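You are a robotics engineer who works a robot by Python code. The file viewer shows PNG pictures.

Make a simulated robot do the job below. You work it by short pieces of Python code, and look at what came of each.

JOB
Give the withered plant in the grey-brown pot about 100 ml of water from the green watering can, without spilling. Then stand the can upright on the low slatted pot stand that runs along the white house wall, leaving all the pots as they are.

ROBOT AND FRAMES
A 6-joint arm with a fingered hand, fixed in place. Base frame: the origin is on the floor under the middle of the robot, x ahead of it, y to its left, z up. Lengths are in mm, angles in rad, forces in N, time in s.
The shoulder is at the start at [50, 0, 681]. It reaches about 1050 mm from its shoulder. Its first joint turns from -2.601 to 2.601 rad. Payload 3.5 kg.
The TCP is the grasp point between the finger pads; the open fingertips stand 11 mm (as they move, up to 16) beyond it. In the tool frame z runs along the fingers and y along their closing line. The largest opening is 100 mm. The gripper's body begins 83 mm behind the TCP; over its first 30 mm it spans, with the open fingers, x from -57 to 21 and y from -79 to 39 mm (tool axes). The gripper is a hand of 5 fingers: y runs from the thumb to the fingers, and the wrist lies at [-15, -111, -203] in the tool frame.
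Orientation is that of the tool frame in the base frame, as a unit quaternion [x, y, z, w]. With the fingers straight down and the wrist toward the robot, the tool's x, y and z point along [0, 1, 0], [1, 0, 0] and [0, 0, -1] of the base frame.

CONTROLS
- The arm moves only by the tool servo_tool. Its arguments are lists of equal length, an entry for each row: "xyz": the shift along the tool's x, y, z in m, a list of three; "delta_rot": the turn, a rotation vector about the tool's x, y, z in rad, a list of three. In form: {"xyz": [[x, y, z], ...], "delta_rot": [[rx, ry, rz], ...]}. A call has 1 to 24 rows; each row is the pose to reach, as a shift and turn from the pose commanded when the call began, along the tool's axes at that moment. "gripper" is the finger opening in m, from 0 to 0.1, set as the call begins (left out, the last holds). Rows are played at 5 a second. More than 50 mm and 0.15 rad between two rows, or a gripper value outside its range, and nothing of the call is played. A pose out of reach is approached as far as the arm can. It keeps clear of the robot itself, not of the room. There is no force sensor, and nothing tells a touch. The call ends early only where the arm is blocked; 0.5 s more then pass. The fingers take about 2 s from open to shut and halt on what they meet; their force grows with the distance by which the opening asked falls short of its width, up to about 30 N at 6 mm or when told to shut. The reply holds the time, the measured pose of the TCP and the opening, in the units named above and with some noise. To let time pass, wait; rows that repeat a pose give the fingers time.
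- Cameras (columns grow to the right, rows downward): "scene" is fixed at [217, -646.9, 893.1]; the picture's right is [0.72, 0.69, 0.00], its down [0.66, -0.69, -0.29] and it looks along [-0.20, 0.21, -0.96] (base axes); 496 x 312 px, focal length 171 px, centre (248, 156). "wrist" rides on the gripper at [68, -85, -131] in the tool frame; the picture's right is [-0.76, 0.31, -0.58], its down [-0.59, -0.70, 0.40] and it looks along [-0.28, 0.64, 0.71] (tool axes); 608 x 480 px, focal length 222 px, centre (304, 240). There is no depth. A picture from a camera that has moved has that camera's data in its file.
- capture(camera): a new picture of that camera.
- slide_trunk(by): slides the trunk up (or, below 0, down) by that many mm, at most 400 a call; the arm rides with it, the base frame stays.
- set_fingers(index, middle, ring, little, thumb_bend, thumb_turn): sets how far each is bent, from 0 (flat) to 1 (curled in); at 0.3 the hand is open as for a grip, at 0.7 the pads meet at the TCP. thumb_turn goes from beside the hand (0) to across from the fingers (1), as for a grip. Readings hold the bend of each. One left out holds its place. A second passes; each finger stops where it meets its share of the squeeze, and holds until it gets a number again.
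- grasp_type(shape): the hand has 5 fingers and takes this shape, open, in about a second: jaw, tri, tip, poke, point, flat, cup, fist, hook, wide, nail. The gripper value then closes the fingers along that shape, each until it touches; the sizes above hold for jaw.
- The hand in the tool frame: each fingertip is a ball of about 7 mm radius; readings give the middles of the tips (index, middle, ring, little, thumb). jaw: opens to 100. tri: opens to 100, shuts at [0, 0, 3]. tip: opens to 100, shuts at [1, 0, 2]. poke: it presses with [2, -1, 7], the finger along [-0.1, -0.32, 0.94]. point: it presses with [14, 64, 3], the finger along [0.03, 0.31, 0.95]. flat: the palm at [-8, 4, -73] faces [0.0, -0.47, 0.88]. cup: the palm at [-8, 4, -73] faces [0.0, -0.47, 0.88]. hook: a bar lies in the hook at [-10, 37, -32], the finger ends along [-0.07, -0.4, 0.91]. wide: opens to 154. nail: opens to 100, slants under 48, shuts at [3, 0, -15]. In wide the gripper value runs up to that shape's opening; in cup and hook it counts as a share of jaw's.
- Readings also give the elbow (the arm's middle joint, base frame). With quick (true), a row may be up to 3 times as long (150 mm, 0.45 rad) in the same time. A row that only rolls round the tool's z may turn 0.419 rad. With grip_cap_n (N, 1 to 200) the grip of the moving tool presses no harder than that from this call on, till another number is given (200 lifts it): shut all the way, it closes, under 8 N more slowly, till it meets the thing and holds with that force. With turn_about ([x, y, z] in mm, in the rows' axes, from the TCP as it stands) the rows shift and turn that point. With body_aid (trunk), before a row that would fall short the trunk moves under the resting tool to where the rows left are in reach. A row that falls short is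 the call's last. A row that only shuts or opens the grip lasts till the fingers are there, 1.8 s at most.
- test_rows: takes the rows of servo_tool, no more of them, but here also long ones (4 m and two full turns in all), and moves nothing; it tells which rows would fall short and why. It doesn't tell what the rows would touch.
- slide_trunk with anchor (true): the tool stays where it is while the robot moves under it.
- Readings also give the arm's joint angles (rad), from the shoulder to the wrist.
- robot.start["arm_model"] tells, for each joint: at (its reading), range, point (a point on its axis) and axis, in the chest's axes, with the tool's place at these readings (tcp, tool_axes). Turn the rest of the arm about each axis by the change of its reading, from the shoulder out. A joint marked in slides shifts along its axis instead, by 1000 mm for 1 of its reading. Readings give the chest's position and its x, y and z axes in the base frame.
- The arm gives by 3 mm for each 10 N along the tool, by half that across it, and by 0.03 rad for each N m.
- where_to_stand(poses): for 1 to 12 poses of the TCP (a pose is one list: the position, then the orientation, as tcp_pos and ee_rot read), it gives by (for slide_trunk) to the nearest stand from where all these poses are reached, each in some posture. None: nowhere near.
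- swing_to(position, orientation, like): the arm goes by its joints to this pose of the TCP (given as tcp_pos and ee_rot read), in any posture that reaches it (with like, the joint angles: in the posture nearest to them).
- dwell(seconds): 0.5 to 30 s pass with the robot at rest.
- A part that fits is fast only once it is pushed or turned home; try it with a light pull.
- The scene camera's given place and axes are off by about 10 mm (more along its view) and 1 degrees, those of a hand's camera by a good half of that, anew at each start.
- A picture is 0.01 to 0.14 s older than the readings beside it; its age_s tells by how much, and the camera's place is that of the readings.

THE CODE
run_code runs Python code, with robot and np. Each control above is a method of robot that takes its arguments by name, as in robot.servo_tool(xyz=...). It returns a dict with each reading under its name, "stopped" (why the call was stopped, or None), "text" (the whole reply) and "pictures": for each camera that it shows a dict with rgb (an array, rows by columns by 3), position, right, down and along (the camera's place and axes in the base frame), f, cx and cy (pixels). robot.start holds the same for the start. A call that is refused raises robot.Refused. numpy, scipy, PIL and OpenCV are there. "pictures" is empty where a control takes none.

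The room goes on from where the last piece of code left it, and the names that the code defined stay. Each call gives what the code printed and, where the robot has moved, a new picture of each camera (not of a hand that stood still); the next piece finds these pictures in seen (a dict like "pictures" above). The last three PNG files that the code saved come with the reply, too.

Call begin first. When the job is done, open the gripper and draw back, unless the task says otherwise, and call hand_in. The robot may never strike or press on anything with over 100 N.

Request:
begin()

```text
The code runs in /workdir/runs/start0.
time_s: 0.0
tcp_pos: [-56.0, -603.9, 500.6]
ee_rot: [0.707, 0.707, 0.0, 0.001]
opening: 99.8
shape: jaw
bend: [0.3, 0.3, 0.3, 0.3, 0.3, 0.98]
fingertips: [[6.3, 55.4, -0.3], [-10.5, 57.0, 4.3], [-28.1, 56.9, -0.3], [-43.2, 53.1, -20.5], [-1.0, -58.6, 4.0]]
joint angles: [1.908, 1.607, 0.0, 0.176, 0.621, -1.801, -1.82]
elbow: [-131.4, -521.3, 700.8]
trunk travel left (down, up): [-176.0, 534.0]
chest position: [-1.3, 0.0, 681.1]
chest axes: [[1.0, 0.0, 0.0022], [0.0, 1.0, 0.0007], [-0.0022, -0.0007, 1.0]]
at 0 s; pictures: scene, wrist
```

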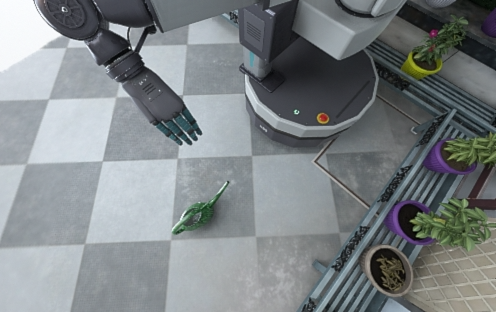

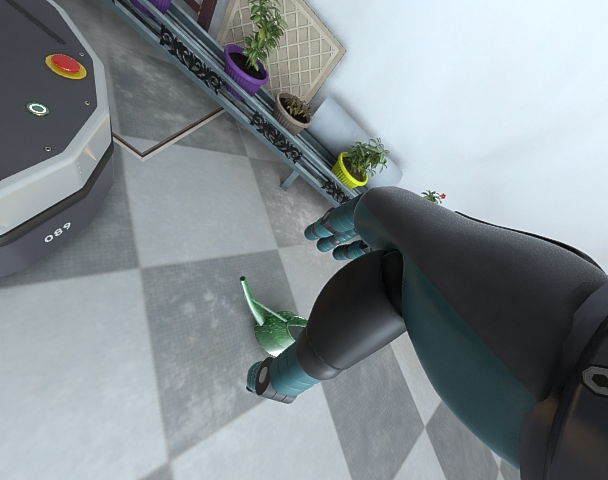

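```python
import json
from PIL import Image
print({k:v for k,v in robot.start.items() if k not in('pictures','text')})
for k,p in robot.start['pictures'].items():
    print(k,{a:b for a,b in p.items() if a!='rgb'})
    im=Image.fromarray(p['rgb']); im.resize((im.width*3,im.height*3),Image.LANCZOS).save(k+'_big.png')
```

```text
{'stopped': None, 'time_s': 0.0, 'tcp_pos': [-56.0, -603.9, 500.6], 'ee_rot': [0.707, 0.707, 0.0, 0.001], 'opening': 99.8, 'shape': 'jaw', 'bend': [0.3, 0.3, 0.3, 0.3, 0.3, 0.98], 'fingertips': [[6.3, 55.4, -0.3], [-10.5, 57.0, 4.3], [-28.1, 56.9, -0.3], [-43.2, 53.1, -20.5], [-1.0, -58.6, 4.0]], 'joint angles': [1.908, 1.607, 0.0, 0.176, 0.621, -1.801, -1.82], 'elbow': [-131.4, -521.3, 700.8], 'trunk travel left (down, up)': [-176.0, 534.0], 'chest position': [-1.3, 0.0, 681.1], 'chest axes': [[1.0, 0.0, 0.0022], [0.0, 1.0, 0.0007], [-0.0022, -0.0007, 1.0]], 'arm_model': {'at': [1.90712, 1.60815, 0.0, 0.17541, 0.62186, -1.80083, -1.82108], 'range': [[-2.56563, 2.56563], [0.66323, 2.40855], [0.0, 0.0], [0.0, 0.33161], [-2.86234, 2.86234], [-2.00713, 2.00713], [-3.00197, 3.00197]], 'point': [[51.2, 0.4, -129.8], [51.5, 0.5, 0.2], [-67.1, -339.1, 14.1], [-131.6, -523.4, 21.7], [-131.6, -523.4, 21.7], [-164.5, -617.8, 25.6], [-125.6, -617.8, -26.4]], 'axis': [[-0.0022, -0.0007, -1.0], [-0.944, 0.33, 0.0019], [0.0, 0.0, 0.0], [-0.3296, -0.9433, 0.0388], [-0.3296, -0.9433, 0.0388], [-0.7758, 0.2472, -0.5805], [0.599, -0.0005, -0.8007]], 'slides': [False, False, False, True, False, False, False], 'tcp': [-54.0, -602.9, -177.7], 'tool_axes': [[0.0, 1.0, -0.0007], [1.0, 0.0, -0.0035], [-0.0035, -0.0007, -1.0]]}}
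scene {'position': array([ 217. , -646.9,  893.1]), 'right': array([0.7198, 0.6942, 0.    ]), 'down': array([ 0.6647, -0.6892, -0.2882]), 'along': array([-0.2001,  0.2074, -0.9576]), 'f': 171.0, 'cx': 248.0, 'cy': 156.0, 'age_s': 0.123}
wrist {'position': array([-141.3, -535.1,  632.1]), 'right': array([ 0.3064, -0.7574,  0.5766]), 'down': array([-0.7025, -0.5886, -0.4   ]), 'along': array([ 0.6423, -0.2825, -0.7124]), 'f': 222.5, 'cx': 304.0, 'cy': 240.0, 'age_s': 0.113}
at 0 s; pictures: scene_big.png, wrist_big.png
```

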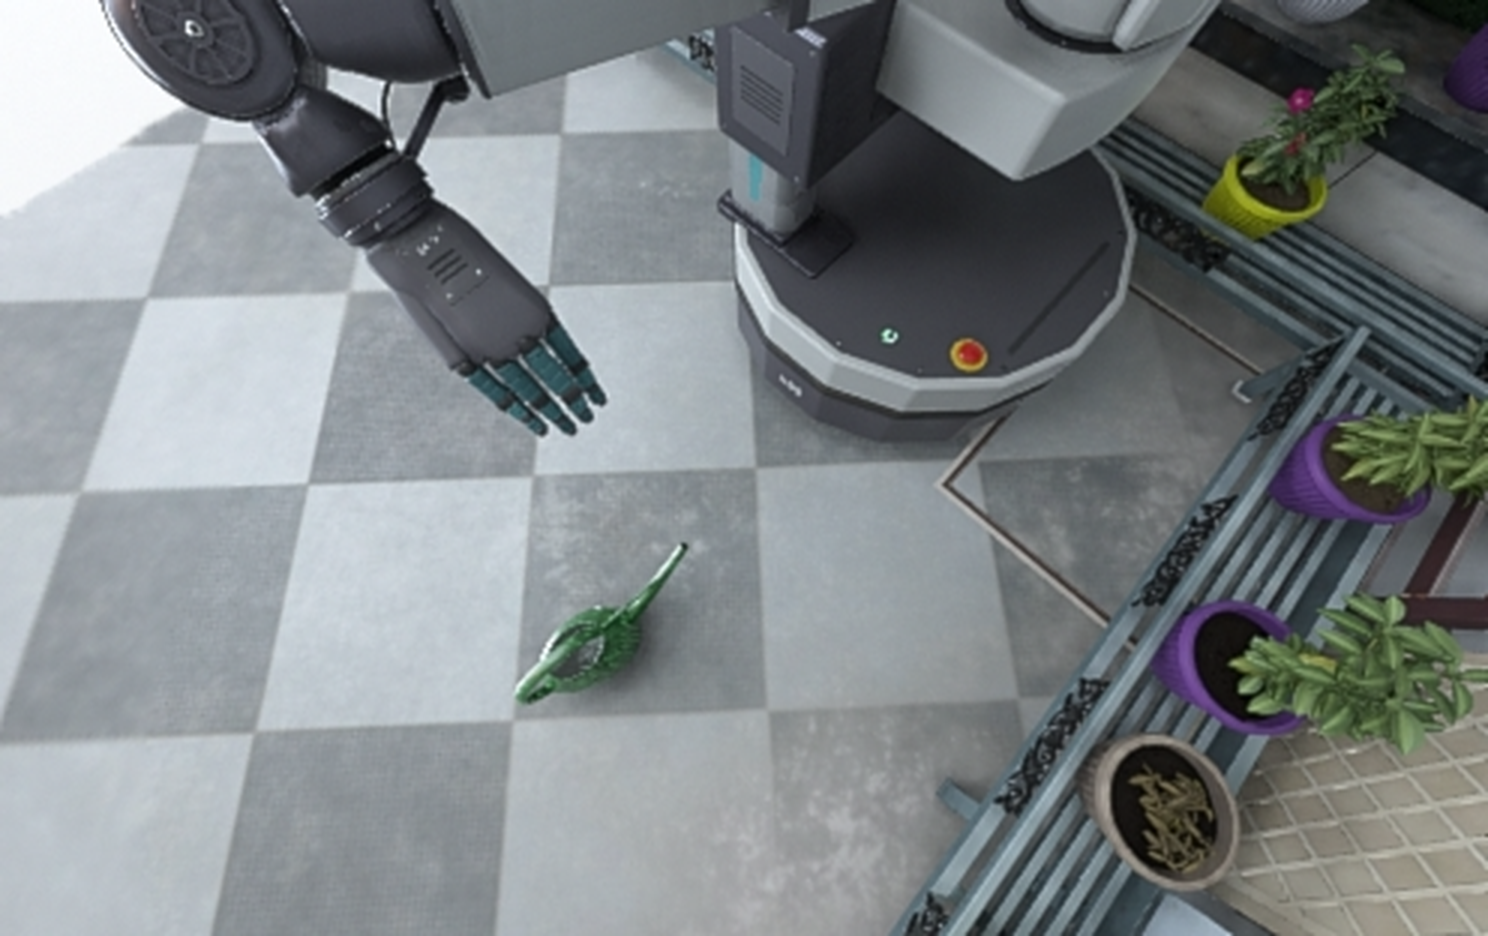

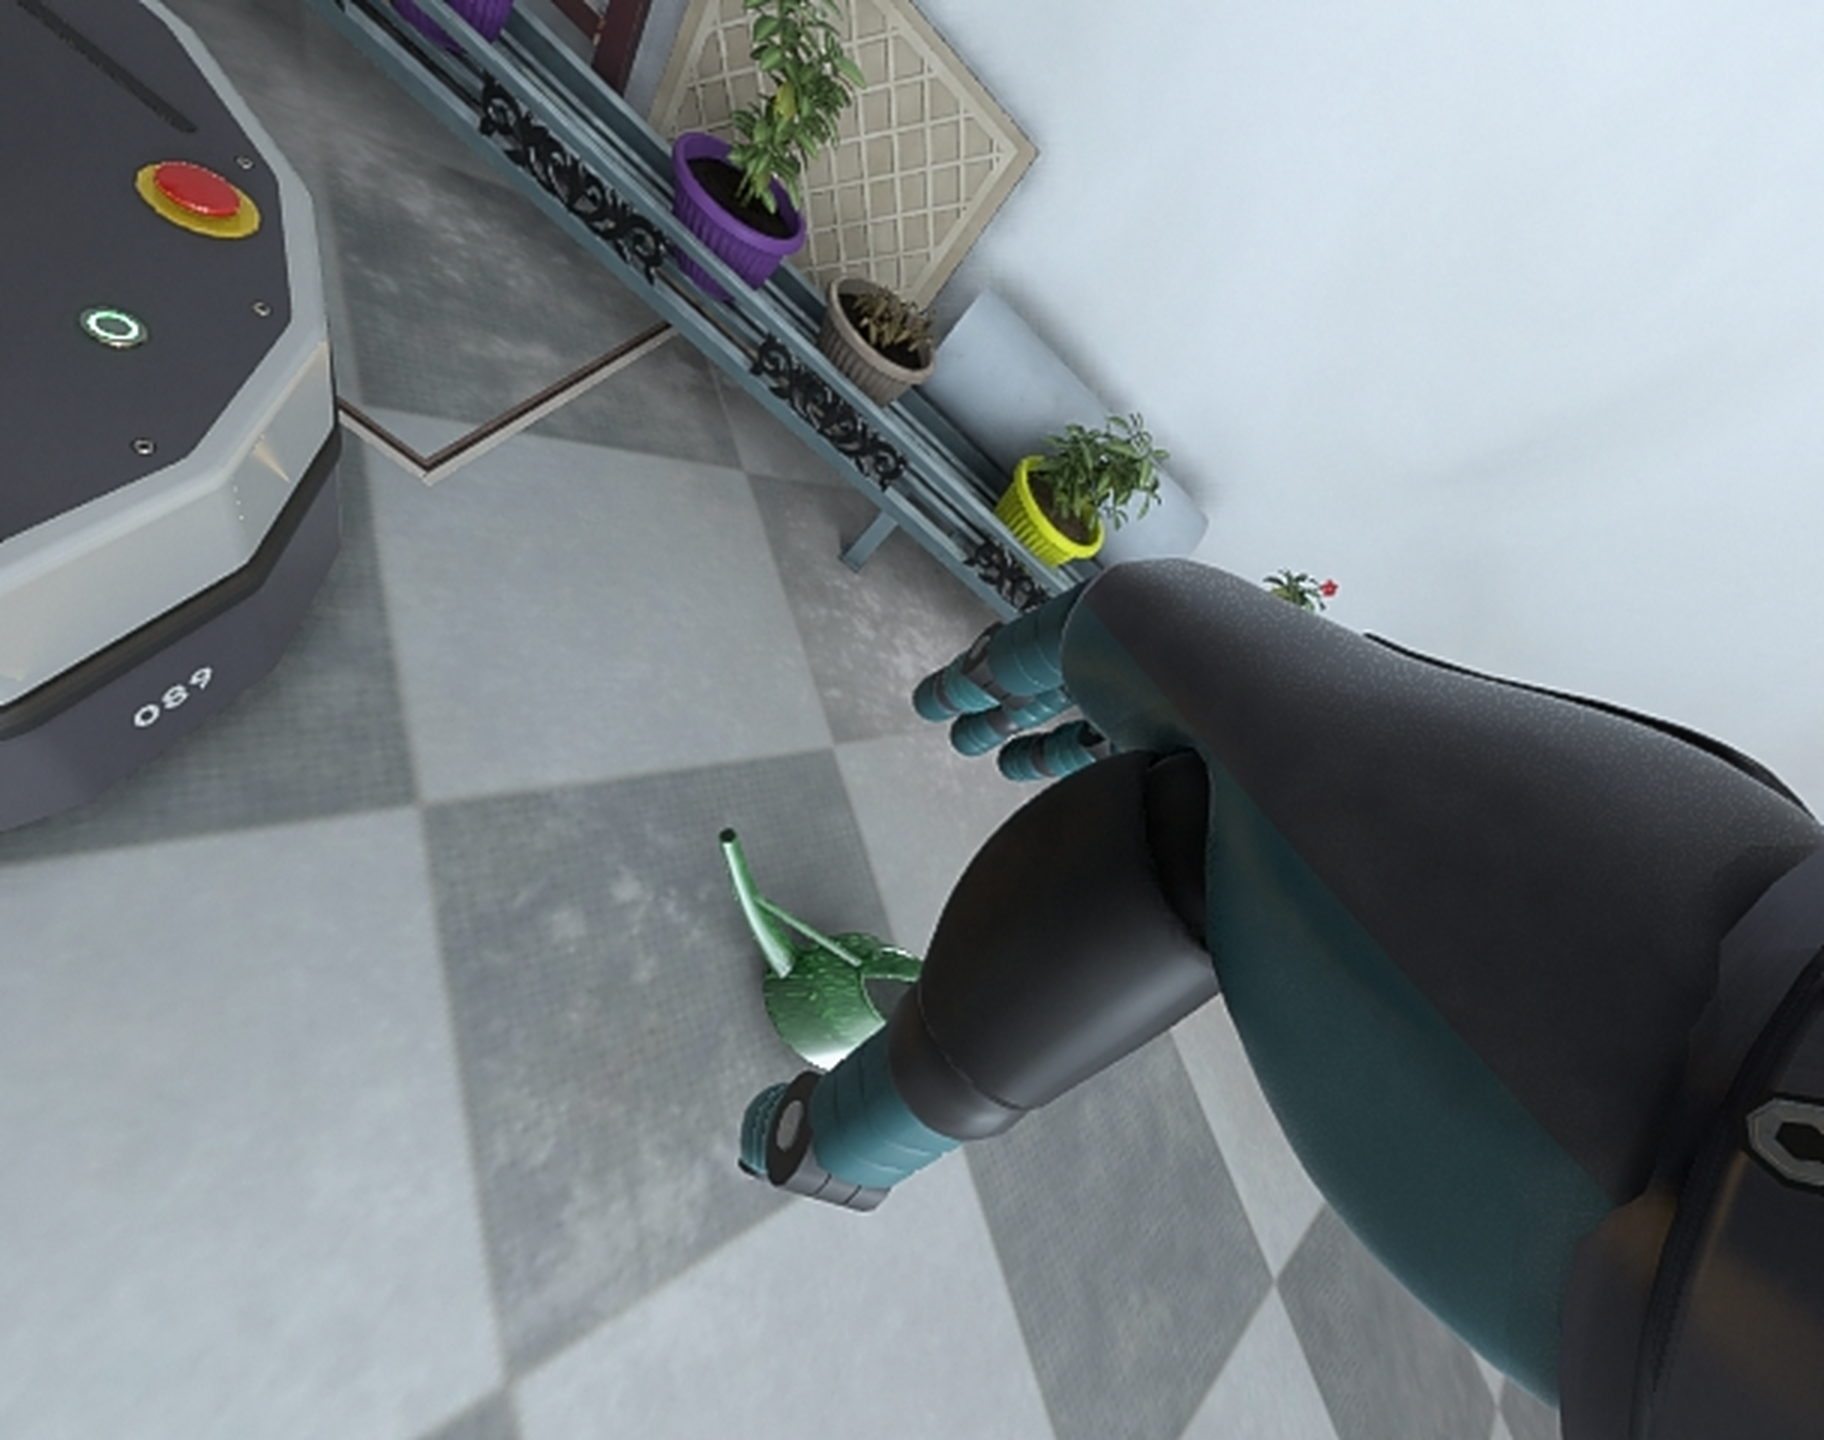

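```python
from scipy.spatial.transform import Rotation as Rot
import cv2
np.set_printoptions(precision=3,suppress=True,linewidth=150)
def ray(p,u,v):
    d=np.array(p['along'])+np.array(p['right'])*(u-p['cx'])/p['f']+np.array(p['down'])*(v-p['cy'])/p['f']
    return np.array(p['position'],float),d/np.linalg.norm(d)
def onz(p,u,v,z):
    o,d=ray(p,u,v); return o+d*(z-o[2])/d[2]
def tri(*obs):
    A=np.zeros((3,3));b=np.zeros(3);rs=[]
    for p,u,v in obs:
        o,d=ray(p,u,v);M=np.eye(3)-np.outer(d,d);A+=M;b+=M@o;rs.append((o,M))
    x=np.linalg.solve(A,b)
    return x,[round(float(np.linalg.norm(M@(x-o))),1) for o,M in rs]
def proj(p,X):
    X=np.array(X,float)-p['position']
    z=X@p['along']
    return np.stack([p['cx']+p['f']*(X@p['right'])/z,p['cy']+p['f']*(X@p['down'])/z],-1)
def crop(p,u0,v0,u1,v1,s,name):
    im=Image.fromarray(p['rgb']).crop((u0,v0,u1,v1)); im.resize((im.width*s,im.height*s),Image.LANCZOS).save(name)
S0=robot.start['pictures']['scene'];W0=robot.start['pictures']['wrist']
print('spout tip',tri((S0,684/3,547/3),(W0,728/3,835/3)))
print('floor corner',tri((S0,940/3,484/3),(W0,428/3,484/3)))
print('tile',tri((S0,757/3,467/3),(W0,420/3,803/3)), tri((S0,768/3,710/3),(W0,834/3,748/3)),tri((S0,533/3,477/3),(W0,508/3,1380/3)))
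print('pot',tri((S0,1165/3,812/3),(W0,882/3,325/3)))
print('purple',tri((S0,1240/3,668/3),(W0,738/3,195/3)))
print('leg',tri((S0,945/3,790/3),(W0,850/3,563/3)))
print('handle end',[onz(S0,525/3,692/3,z) for z in (100,150,200)])
crop(S0,160,170,240,245,12,'a.png')
```

```text
spout tip (array([  82.739, -628.658,  147.692]), [3.5, 3.5])
floor corner (array([ 308.668, -215.039,  -33.431]), [0.5, 0.5])
tile (array([  41.052, -425.752,  -27.941]), [3.3, 3.3]) (array([ 342.077, -718.812,  -35.374]), [0.5, 0.5]) (array([-255.76 , -730.912,  -52.72 ]), [5.4, 5.4])
pot (array([ 704.315, -458.85 ,  224.326]), [4.9, 4.9])
purple (array([ 693.508, -256.968,  219.566]), [5.2, 5.2])
leg (array([ 619.513, -608.141,  -24.353]), [1.1, 1.1])
handle end [array([  58.047, -932.308,  100.   ]), array([  68.068, -914.315,  150.   ]), array([  78.089, -896.322,  200.   ])]
at 0 s; pictures: a.png
```

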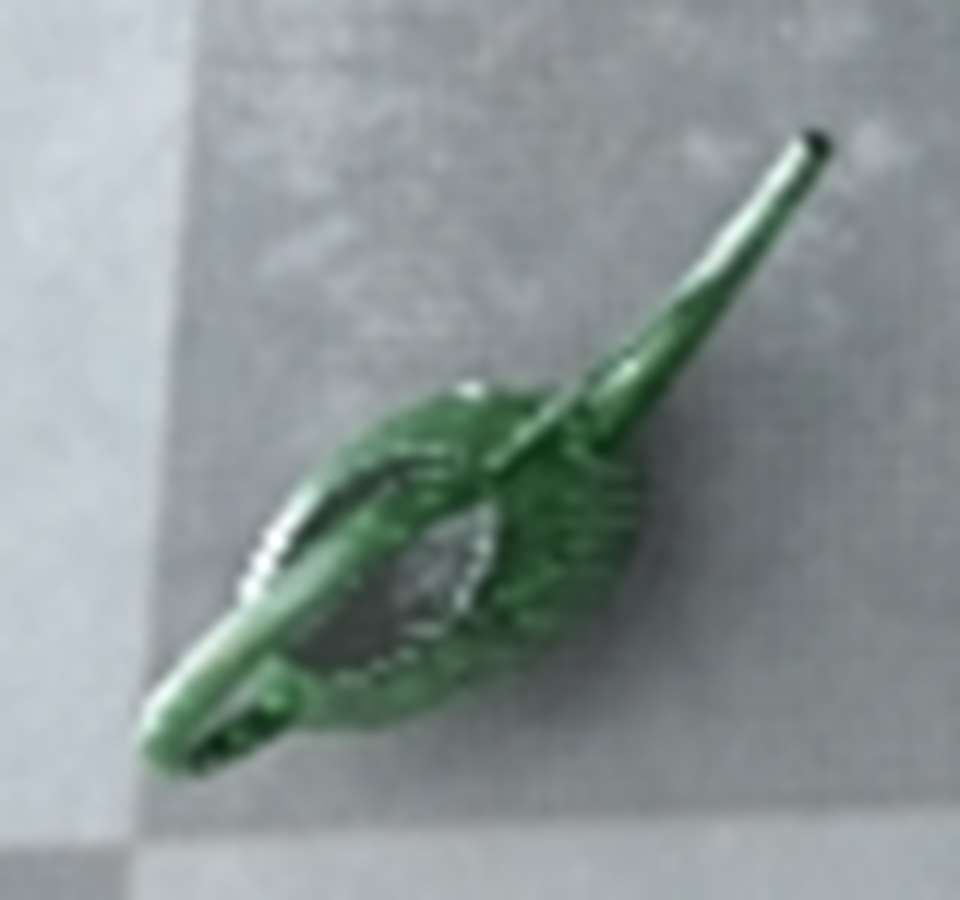

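```python
from scipy.optimize import least_squares
AM=robot.start['arm_model']
def fk(q,chest=np.array([-1.3,0,681.1]),pts=False):
    R=np.eye(3);t=np.zeros(3);P=[]
    for i in range(7):
        a=np.array(AM['axis'][i]);p=np.array(AM['point'][i]);d=q[i]-AM['at'][i]
        P.append(R@p+t+chest)
        if np.linalg.norm(a)<.5: continue
        a=a/np.linalg.norm(a)
        if AM['slides'][i]: t=t+R@(a*d*1000)
        else:
            Ri=Rot.from_rotvec(a*d).as_matrix(); t=t+R@(p-Ri@p); R=R@Ri
    pos=R@np.array(AM['tcp'])+t+chest; Rt=R@np.array(AM['tool_axes']).T
    return (pos,Rt,P) if pts else (pos,Rt)
LO=np.array([r[0] for r in AM['range']]);HI=np.array([r[1] for r in AM['range']])
IDX=[0,1,3,4,5,6]
def ik(pos,R,q0,cz=681.1,bounded=False):
    def f(x):
        q=np.zeros(7);q[IDX]=x
        p,Rr=fk(q,np.array([-1.3,0,cz]))
        return np.r_[(p-pos)/300,Rot.from_matrix(R.T@Rr).as_rotvec()]
    x0=np.array(q0)[IDX]
    s=least_squares(f,x0) if not bounded else least_squares(f,np.clip(x0,LO[IDX]+1e-4,HI[IDX]-1e-4),bounds=(LO[IDX],HI[IDX]))
    q=np.zeros(7);q[IDX]=s.x
    return q,np.linalg.norm(s.fun)
last=robot.start
CP=np.array(last['tcp_pos']);CR=Rot.from_quat(last['ee_rot']).as_matrix()
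def meas(r=None):
    r=r or last
    return np.array(r['tcp_pos']),Rot.from_quat(r['ee_rot']).as_matrix()
def sync():
    global CP,CR
    CP,CR=meas()
def show(r=None):
    r=r or last
    print('t',r['time_s'],'stop',r['stopped'],'tcp',r['tcp_pos'],r['ee_rot'],'open',r['opening'],'q',r['joint angles'],'chest z',r['chest position'][2])
def rows_for(poses):
    xyz=[list(map(float,CR.T@(p-CP)/1000)) for p,R in poses]
    rot=[list(map(float,Rot.from_matrix(CR.T@R).as_rotvec())) for p,R in poses]
    return xyz,rot
def play(poses,**kw):
    global last,CP,CR
    for i in range(0,len(poses),24):
        ch=poses[i:i+24]
        xyz,rot=rows_for(ch)
        last=robot.servo_tool(xyz=xyz,delta_rot=rot,**kw)
        CP,CR=np.array(ch[-1][0],float),ch[-1][1]
        if last['stopped']:
            print('STOPPED',last['text']); sync(); return False
    return True
def interp(p0,R0,p1,R1,step=40,ang=0.12,n=None):
    rv=Rot.from_matrix(R0.T@R1).as_rotvec()
    n=n or max(1,int(np.ceil(max(np.linalg.norm(np.array(p1)-p0)/step,np.linalg.norm(rv)/ang))))
    return [(p0+(np.array(p1)-p0)*k/n,R0@Rot.from_rotvec(rv*k/n).as_matrix()) for k in range(1,n+1)]
def go(p,R=None,step=40,ang=0.12,**kw):
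    R=CR if R is None else R
    ok=play(interp(CP,CR,np.array(p,float),R,step,ang),**kw); show(); return ok
def chk(poses,cz=None,q0=None,verbose=True):
    q=np.array(last['joint angles']) if q0 is None else q0; cz=cz or last['chest position'][2]; ok=True
    for p,R in poses:
        q,e=ik(p,R,q,cz)
        bad=[i for i in IDX if q[i]<LO[i] or q[i]>HI[i]]
        if bad or e>1e-3: ok=False
        if verbose: print(np.round(p),q,'BAD' if bad or e>1e-3 else '',bad or '')
    return ok,q
print(fk(last['joint angles']),meas())
r=robot.capture(camera='wrist');print(r.keys());print(r['text'])
```

```text
(array([ -56.104, -603.042,  502.659]), array([[ 0.002,  1.   , -0.004],
       [ 1.   , -0.002,  0.001],
       [ 0.001, -0.004, -1.   ]])) (array([ -56. , -603.9,  500.6]), array([[ 0.   ,  1.   ,  0.001],
       [ 1.   ,  0.   , -0.001],
       [-0.001,  0.001, -1.   ]]))
dict_keys(['stopped', 'text', 'taken', 'pictures'])
taken
at 0 s; pictures: none, as the robot has not moved
```

```python
CAMP=np.array([68,-85,-131.])
_p,_R=meas(robot.start)
CAMR=_R.T@np.array([W0['right'],W0['down'],W0['along']]).T
print(CAMR, _R.T@(W0['position']-_p))
def lookpose(target,cam,px=(190,200),q0=None,cz=None):
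    target=np.array(target,float);cam=np.array(cam,float)
    d=target-cam;d/=np.linalg.norm(d)
    c=CAMR@np.array([(px[0]-304)/222.5,(px[1]-240)/222.5,1]);c/=np.linalg.norm(c)
    R0=Rot.align_vectors([d],[c])[0].as_matrix()
    out=[]
    q0=np.array(last['joint angles']) if q0 is None else q0
    for a in np.arange(0,360,15):
        R=Rot.from_rotvec(d*np.radians(a)).as_matrix()@R0
        p=cam-R@CAMP
        q,e=ik(p,R,q0,cz or last['chest position'][2])
        if e<1e-3 and all(LO[i]+.01<q[i]<HI[i]-.01 for i in IDX):
            out.append((np.linalg.norm(Rot.from_matrix(CR.T@R).as_rotvec()),p,R,q))
    out.sort(key=lambda x:x[0])
    return out
CAN=np.array([85,-780,100.])
for cam in [(-150,-760,450),(-200,-780,300),(0,-650,450),(100,-760,480),(300,-700,400)]:
    o=lookpose(CAN,cam)
    print(cam,len(o))
    for x in o[:2]: print('  ',round(x[0],2),x[1],x[3], 'wrist',x[1]+x[2]@[-15,-111,-203])
```

```text
[[-0.758 -0.588 -0.281]
 [ 0.307 -0.703  0.641]
 [-0.575  0.4    0.714]] [  68.614  -85.114 -131.718]
(-150, -760, 450) 3
   2.43 [-121.651 -693.918  295.6  ] [ 1.962  1.328  0.     0.319  0.364 -1.547  0.4  ] wrist [-246.062 -716.149  489.978]
   2.69 [-103.871 -680.23   306.756] [ 1.956  1.33   0.     0.301  0.376 -1.598  0.663] wrist [-235.55  -702.643  496.264]
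(-200, -780, 300) 0
(0, -650, 450) 17
   0.63 [  26.292 -788.019  353.722] [ 1.653  1.392  0.     0.217  0.416 -0.904 -1.817] wrist [  -5.892 -682.899  557.852]
   0.66 [   2.269 -785.632  347.001] [ 1.678  1.388  0.     0.222  0.371 -0.887 -1.554] wrist [ -23.622 -685.554  554.532]
(100, -760, 480) 9
   1.17 [ 176.441 -817.322  339.   ] [ 1.417  1.426  0.     0.314  0.148 -1.315 -2.486] wrist [ 170.39  -775.351  566.94 ]
   1.39 [ 186.534 -794.441  337.397] [ 1.41   1.421  0.     0.297  0.158 -1.36  -2.738] wrist [ 173.257 -757.377  565.881]
(300, -700, 400) 10
   1.62 [ 154.464 -769.976  345.845] [ 1.223  1.352  0.     0.31  -0.854 -1.321  0.003] wrist [ 312.614 -725.147  509.35 ]
   1.79 [ 145.276 -746.665  346.213] [ 1.229  1.351  0.     0.293 -0.866 -1.367  0.26 ] wrist [ 302.74  -710.131  512.423]
at 0 s; pictures: none, as the robot has not moved
```

```python
VIEWS=[]
def snap(tag=None):
    p=robot.capture(camera='wrist')['pictures']['wrist']; p['tag']=tag; p['tool']=meas(); VIEWS.append(p); return p
VIEWS.append(dict(W0,tag='start',tool=meas(robot.start)))
o=lookpose(CAN,(0,-650,450))[0]
ps=interp(CP,CR,o[1],o[2]); print(chk(ps,verbose=False))
play(ps);show();print(last.keys(), last['pictures'].keys())
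last=robot.dwell(seconds=0.5)
p=snap('can1');print({a:b for a,b in p.items() if a!='rgb'}, CP)
```

```text
(True, array([ 1.653,  1.392,  0.   ,  0.217,  0.416, -0.904, -1.817]))
t 2.5 stop None tcp [24.7, -785.5, 355.8] [0.735, 0.609, -0.292, 0.059] open 99.8 q [1.653, 1.398, 0.0, 0.213, 0.407, -0.908, -1.812] chest z 681.1
dict_keys(['stopped', 'text', 'time_s', 'tcp_pos', 'ee_rot', 'opening', 'shape', 'bend', 'fingertips', 'joint angles', 'elbow', "joints allow a turn about the tool's z of", 'trunk travel left (down, up)', 'chest position', 'chest axes', 'pictures']) dict_keys([])
{'position': array([  -1. , -648.2,  452.9]), 'right': array([ 0.424, -0.474,  0.771]), 'down': array([-0.849, -0.505,  0.156]), 'along': array([ 0.316, -0.721, -0.617]), 'f': 222.5, 'cx': 304.0, 'cy': 240.0, 'age_s': 0.12, 'tag': 'can1', 'tool': (array([  24.7, -785.6,  355.8]), array([[ 0.088,  0.93 , -0.357],
       [ 0.861, -0.251, -0.442],
       [-0.501, -0.269, -0.822]]))} [  26.292 -788.019  353.722]
at 3 s; pictures: scene, wrist
```

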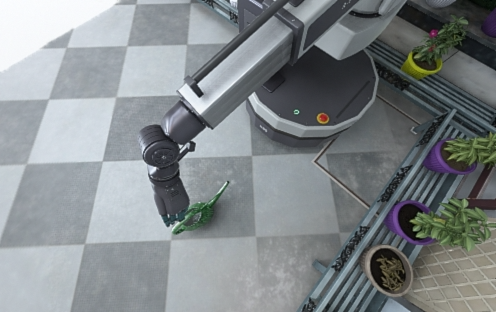

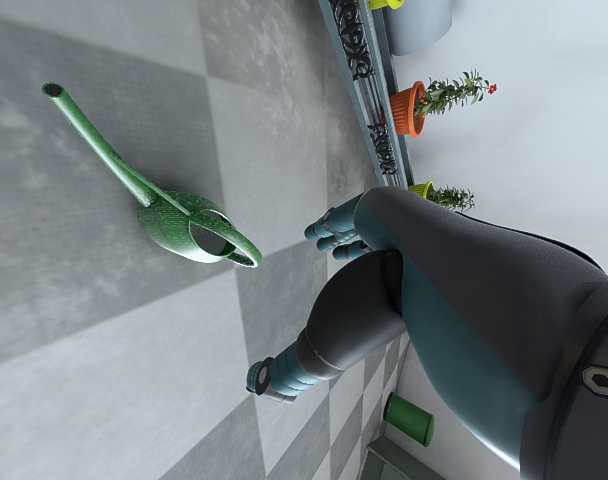

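```python
last=robot.slide_trunk(by=-170,anchor=True);show()
for cam in [(-150,-760,420),(-180,-780,260),(-150,-760,200),(85,-790,450),(300,-740,380),(320,-760,230)]:
    o=lookpose(CAN,cam,px=(200,190))
    print(cam,len(o))
    for x in o[:2]: print('  ',round(x[0],2),x[1],x[3], 'wrist',x[1]+x[2]@[-15,-111,-203])
```

```text
t 6.2 stop None tcp [24.8, -786.6, 356.5] [0.735, 0.609, -0.292, 0.059] open 99.8 q [1.651, 1.642, 0.0, 0.206, 0.351, -1.136, -1.703] chest z 512.8
(-150, -760, 420) 4
   0.99 [  -6.552 -824.16   354.302] [ 1.82   1.594  0.     0.318  0.808 -1.633 -2.768] wrist [-146.025 -772.467  532.151]
   2.53 [-112.281 -692.129  268.406] [ 1.966  1.491  0.     0.304  0.433 -1.754  0.413] wrist [-251.243 -721.336  451.686]
(-180, -780, 260) 0
(-150, -760, 200) 0
(85, -790, 450) 6
   1.37 [ 174.712 -819.201  308.194] [ 1.437  1.601  0.     0.317  0.18  -1.57  -2.744] wrist [ 156.525 -789.109  537.363]
   1.89 [  -4.712 -752.75   310.092] [ 1.617  1.6    0.     0.317 -0.181 -1.656  0.2  ] wrist [  13.475 -795.877  537.17 ]
(300, -740, 380) 8
   1.71 [ 138.844 -739.53   324.876] [ 1.25   1.545  0.     0.307 -0.832 -1.684  0.331] wrist [ 298.642 -746.352  492.724]
   1.92 [ 143.132 -715.848  318.201] [ 1.245  1.544  0.     0.289 -0.813 -1.731  0.595] wrist [ 295.908 -727.868  492.183]
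(320, -760, 230) 4
   2.5 [ 170.698 -685.202  196.469] [ 1.15   1.325  0.     0.319 -1.03  -1.913  1.423] wrist [ 366.736 -707.333  318.266]
   2.69 [ 181.585 -677.027  175.531] [ 1.136  1.307  0.     0.314 -0.968 -1.918  1.721] wrist [ 372.623 -694.811  305.698]
at 6 s; pictures: scene, wrist
```

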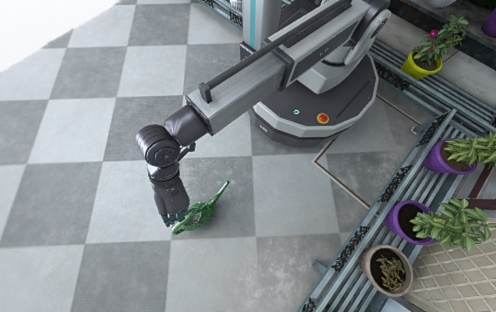

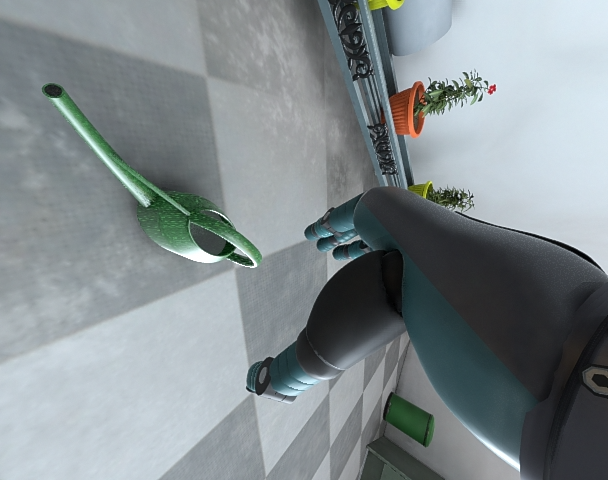

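```python
def jpath(q1,q0=None,cz=None,step=35,ang=0.11):
    q0=np.array(last['joint angles']) if q0 is None else np.array(q0); cz=cz or last['chest position'][2]
    ch=np.array([-1.3,0,cz]); q1=np.array(q1)
    fine=[fk(q0+(q1-q0)*s,ch) for s in np.linspace(0,1,301)]
    out=[];p,R=fine[0]
    for i in range(1,301):
        if i==300 or np.linalg.norm(fine[i][0]-p)>step or Rot.from_matrix(R.T@fine[i][1]).magnitude()>ang:
            p,R=fine[i]; out.append((p,Rot.from_matrix(R).as_matrix()))
    return out
def goq(q1,minz=260,**kw):
    ps=jpath(q1); z=min(p[2] for p,R in ps)
    assert z>=minz,z
    ok=play(ps+[ps[-1]],**kw); show(); return ok
snap('can1b')
o=lookpose(CAN,(85,-790,450),px=(200,190))[0]
goq(o[3]); last=robot.dwell(seconds=0.5); p=snap('top'); crop(p,60,40,360,340,4,'a.png')
o=lookpose(CAN,(-150,-760,420),px=(200,190))[0]
goq(o[3]); last=robot.dwell(seconds=0.5); p=snap('left'); crop(p,60,40,360,340,4,'b.png')
```

```text
t 9.0 stop None tcp [174.2, -817.0, 308.6] [0.151, 0.94, -0.301, 0.045] open 99.8 q [1.436, 1.604, 0.0, 0.316, 0.176, -1.578, -2.744] chest z 512.8
t 11.3 stop None tcp [-7.6, -822.5, 356.4] [0.377, 0.849, -0.237, 0.285] open 99.8 q [1.82, 1.6, 0.0, 0.316, 0.805, -1.637, -2.759] chest z 512.8
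at 12 s; pictures: scene, wrist, a.png, b.png
```

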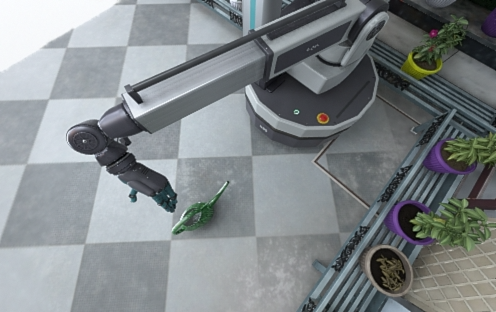

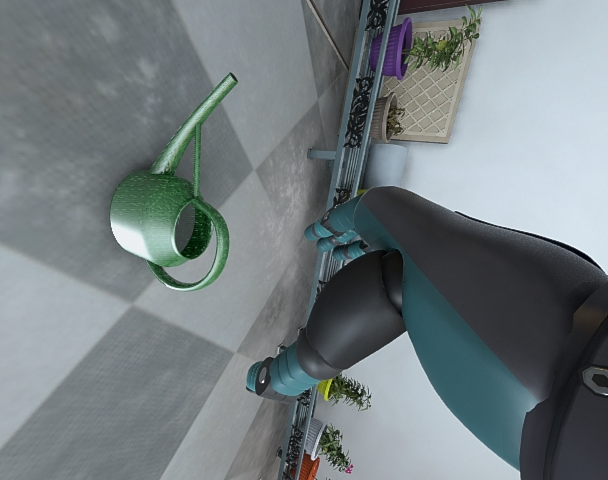

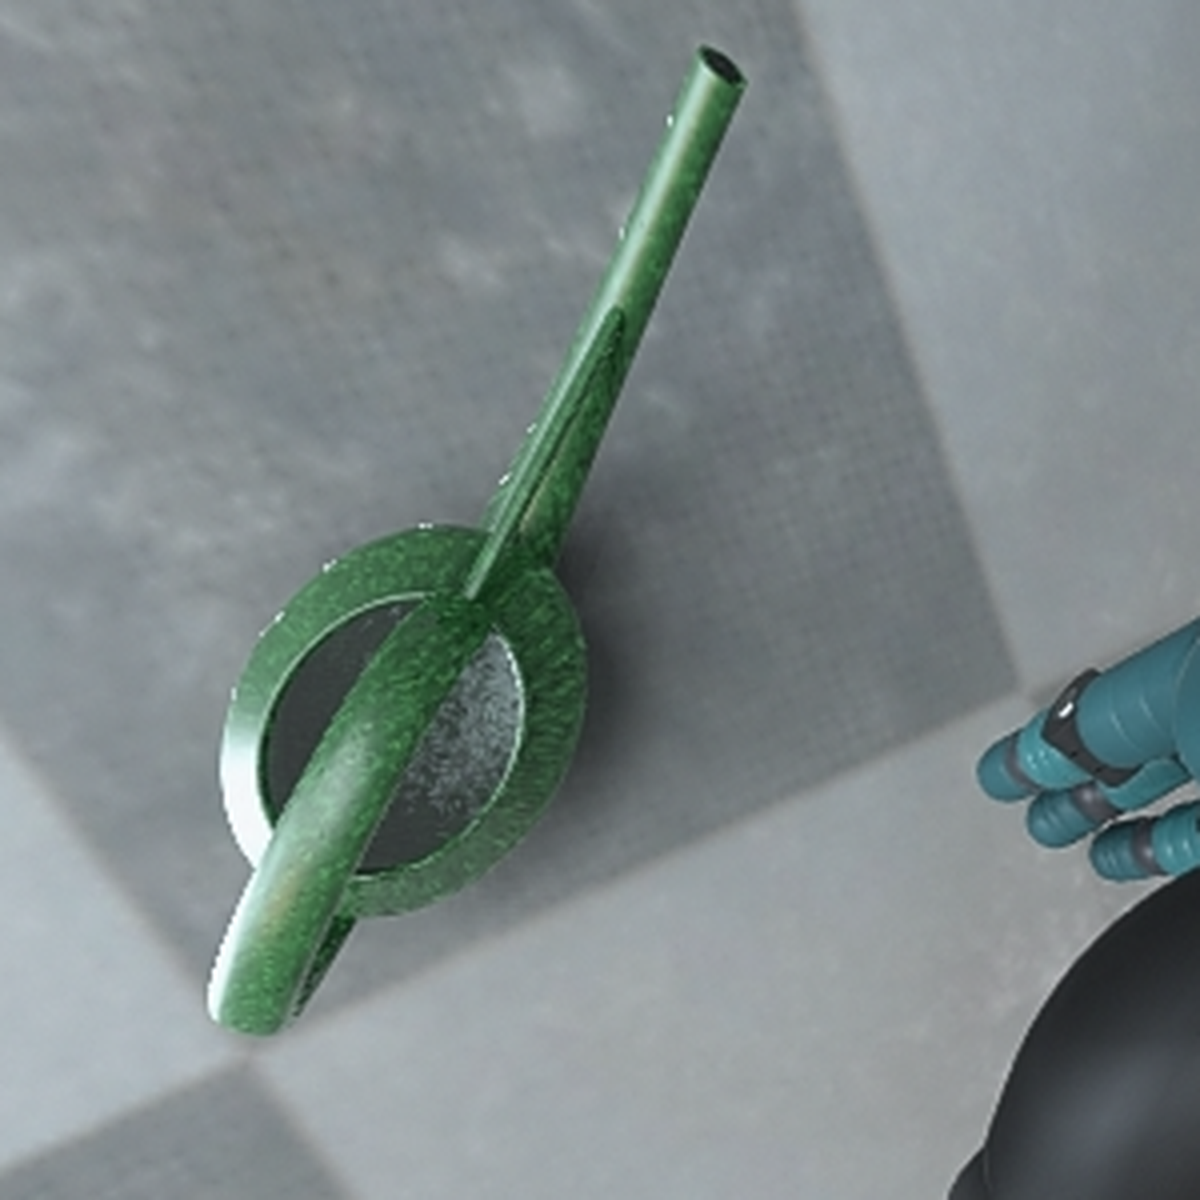

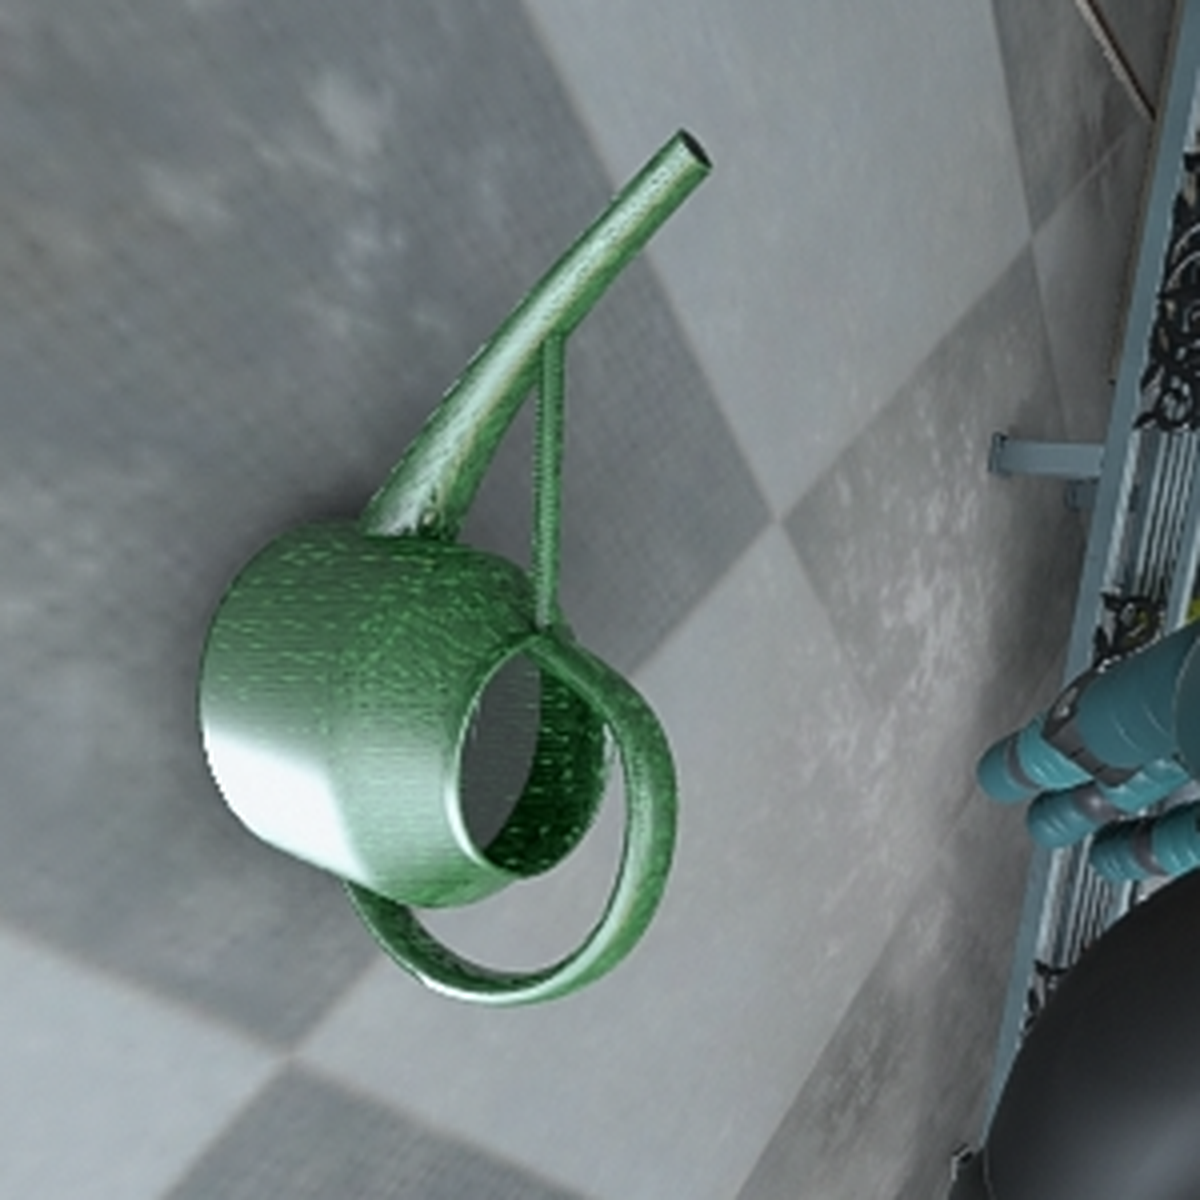

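```python
o=lookpose(CAN,(300,-740,380),px=(200,190))
for x in o: print(x[1],x[3])
goq(o[0][3]); last=robot.dwell(seconds=0.5); p=snap('right'); crop(p,60,40,360,340,4,'a.png')
for cam in [(340,-760,230),(330,-720,200),(330,-740,170)]:
  o=lookpose(CAN,cam,px=(200,190)); print(cam)
  for x in o: print(x[1],x[3])
```

```text
[ 289.722 -747.406  210.149] [ 1.105  1.437  0.     0.308 -0.452 -1.598 -2.868]
[ 138.844 -739.53   324.876] [ 1.249  1.545  0.     0.307  2.309  1.684 -2.811]
[ 143.132 -715.848  318.201] [ 1.245  1.544  0.     0.289  2.329  1.731 -2.547]
[ 152.299 -694.893  308.169] [ 1.236  1.538  0.     0.272  2.361  1.771 -2.273]
Traceback (most recent call last):
  File "code8", line 4, in <module>
    goq(o[0][3]); last=robot.dwell(seconds=0.5); p=snap('right'); crop(p,60,40,360,340,4,'a.png')
    ~~~^^^^^^^^^
  File "code7", line 13, in goq
    assert z>=minz,z
           ^^^^^^^
AssertionError: 209.50330588018
at 12 s; pictures: none, as the robot has not moved
```

```python
goq([1.25,1.545,0,.307,-0.832,-1.684,0.331]); last=robot.dwell(seconds=0.5); p=snap('right'); crop(p,60,40,360,340,4,'a.png')
for cam in [(340,-760,230),(330,-720,200),(330,-740,170)]:
  o=lookpose(CAN,cam,px=(200,190)); print(cam)
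  for x in o: print(x[1],x[3])
```

```text
t 15.2 stop None tcp [29.3, -754.6, 324.5] [0.797, 0.581, -0.121, -0.115] open 99.8 q [1.648, 1.627, 0.0, 0.267, 0.293, -1.497, -1.358] chest z 512.8
(340, -760, 230)
(330, -720, 200)
[ 161.646 -707.113  222.379] [ 1.126  1.298  0.     0.319 -1.286 -1.776  0.795]
[ 162.995 -687.325  207.2  ] [ 1.119  1.286  0.     0.304 -1.244 -1.81   1.076]
[ 167.055 -671.888  187.992] [ 1.109  1.269  0.     0.293 -1.191 -1.832  1.364]
[ 173.548 -661.853  166.062] [ 1.099  1.248  0.     0.286 -1.133 -1.84   1.658]
[ 182.033 -657.904  142.906] [ 1.088  1.227  0.     0.285 -1.074 -1.831  1.953]
[ 191.93  -660.31   120.102] [ 1.077  1.205  0.     0.289  2.122  1.807 -0.896]
[ 202.565 -668.907   99.204] [ 1.068  1.185  0.     0.298  2.165  1.771 -0.609]
(330, -740, 170)
at 16 s; pictures: scene, wrist, a.png
```

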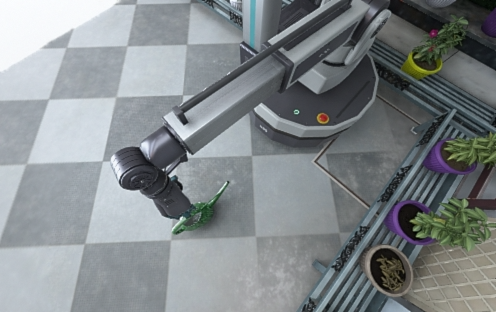

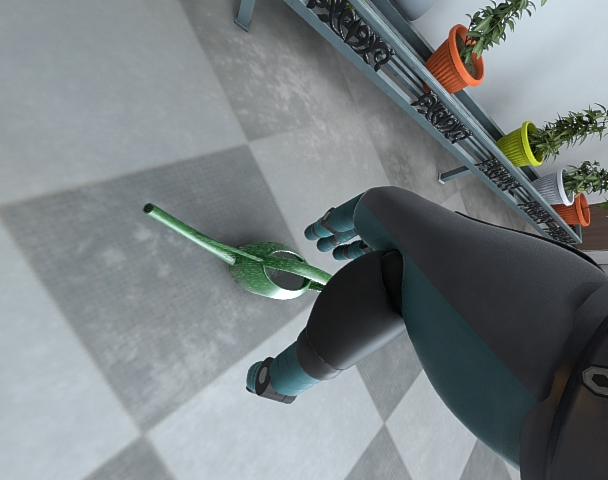

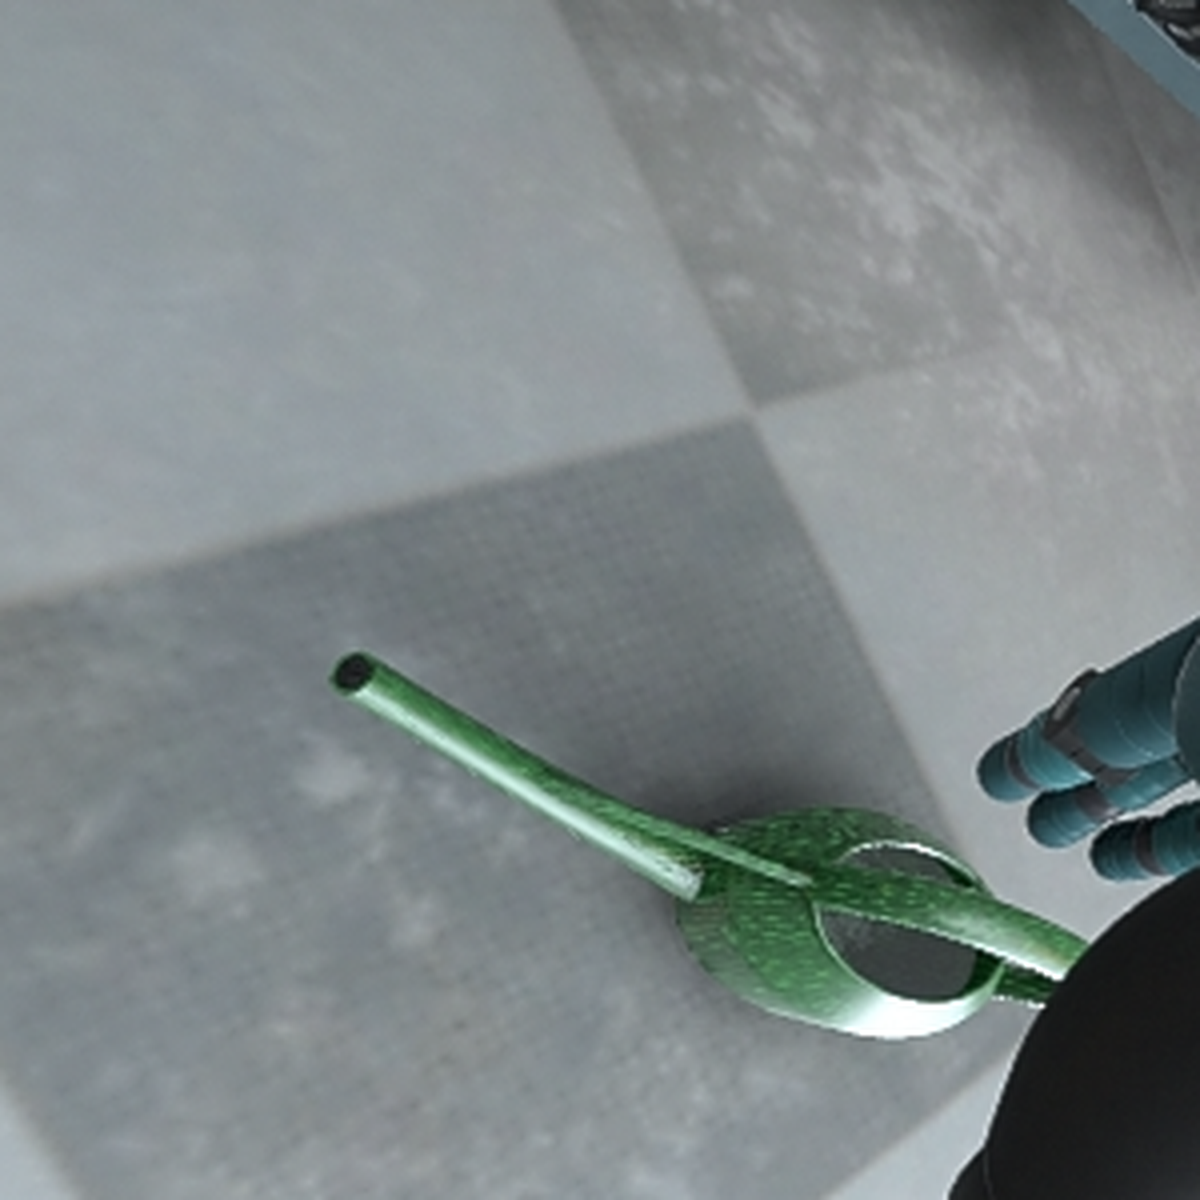

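```python
sync()
def test(poses):
    xyz,rot=rows_for(poses)
    return robot.test_rows(xyz=xyz,delta_rot=rot)['text']
print(last['text'])
ps=jpath([1.25,1.545,0,.307,-0.832,-1.684,0.331]);print(len(ps));print(test(ps[:24]))
def play(poses,tol=12,**kw):
    global last,CP,CR
    for i in range(0,len(poses),24):
        ch=poses[i:i+24]
        xyz,rot=rows_for(ch)
        last=robot.servo_tool(xyz=xyz,delta_rot=rot,**kw)
        CP,CR=np.array(ch[-1][0],float),ch[-1][1]
        p,R=meas()
        if last['stopped'] or np.linalg.norm(p-CP)>tol or Rot.from_matrix(R.T@CR).magnitude()>0.1:
            print('SHORT',p-CP,last['text']); sync(); return False
    return True
```

```text
time_s: 15.7
tcp_pos: [29.4, -754.3, 324.1]
ee_rot: [0.796, 0.581, -0.121, -0.116]
opening: 99.8
shape: jaw
bend: [0.3, 0.3, 0.3, 0.3, 0.3, 0.98]
fingertips: [[6.3, 55.4, -0.3], [-10.5, 57.0, 4.3], [-28.1, 56.9, -0.3], [-43.2, 53.6, -21.7], [-1.0, -58.6, 4.0]]
joint angles: [1.646, 1.625, 0.0, 0.267, 0.291, -1.499, -1.36]
elbow: [-0.1, -642.1, 548.7]
trunk travel left (down, up): [-6.0, 704.0]
chest position: [-2.6, 0.0, 512.8]
chest axes: [[1.0, 0.0, 0.0019], [0.0, 1.0, 0.001], [-0.0019, -0.001, 1.0]]
16
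every row is in reach
fingertips at the last pose, as now bent (base frame): [[121.0, -785.0, 304.0], [106.0, -783.0, 314.0], [97.0, -784.0, 329.0], [101.0, -790.0, 353.0], [164.0, -686.0, 338.0]]
at 16 s; pictures: scene, wrist
```

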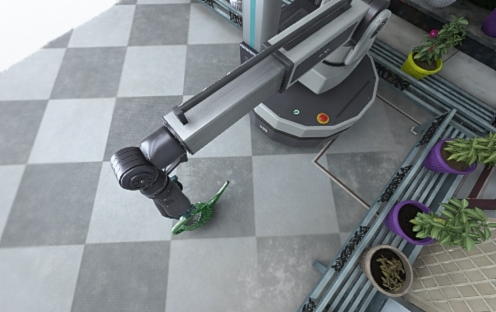

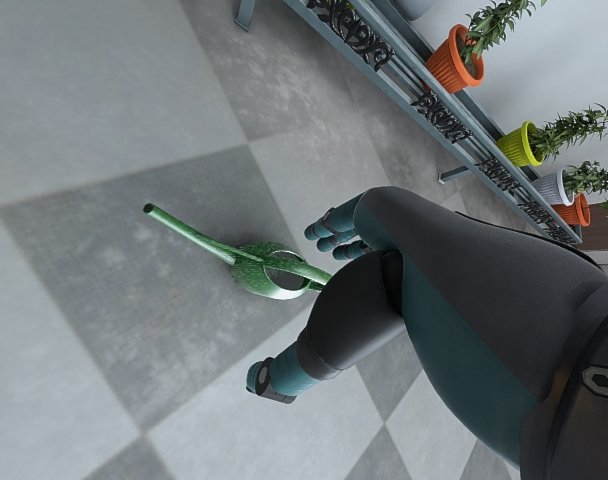

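```python
def goq(q1,minz=260,**kw):
    ps=jpath(q1); z=min(p[2] for p,R in ps)
    assert z>=minz,z
    ps=ps+[ps[-1]]
    for i in range(0,len(ps),24):
        t=test(ps[i:i+24])
        if not t.startswith('every'): print(t); return False
        if not play(ps[i:i+24],**kw): return False
    show(); return True
if goq([1.25,1.545,0,.307,-0.832,-1.684,0.331]):
    last=robot.dwell(seconds=0.5); p=snap('right2'); crop(p,60,40,360,340,4,'a.png')
```

```text
t 19.3 stop None tcp [142.6, -739.5, 323.0] [0.886, -0.151, -0.376, -0.223] open 99.8 q [1.244, 1.543, 0.0, 0.307, -0.836, -1.689, 0.34] chest z 512.8
at 20 s; pictures: scene, wrist, a.png
```

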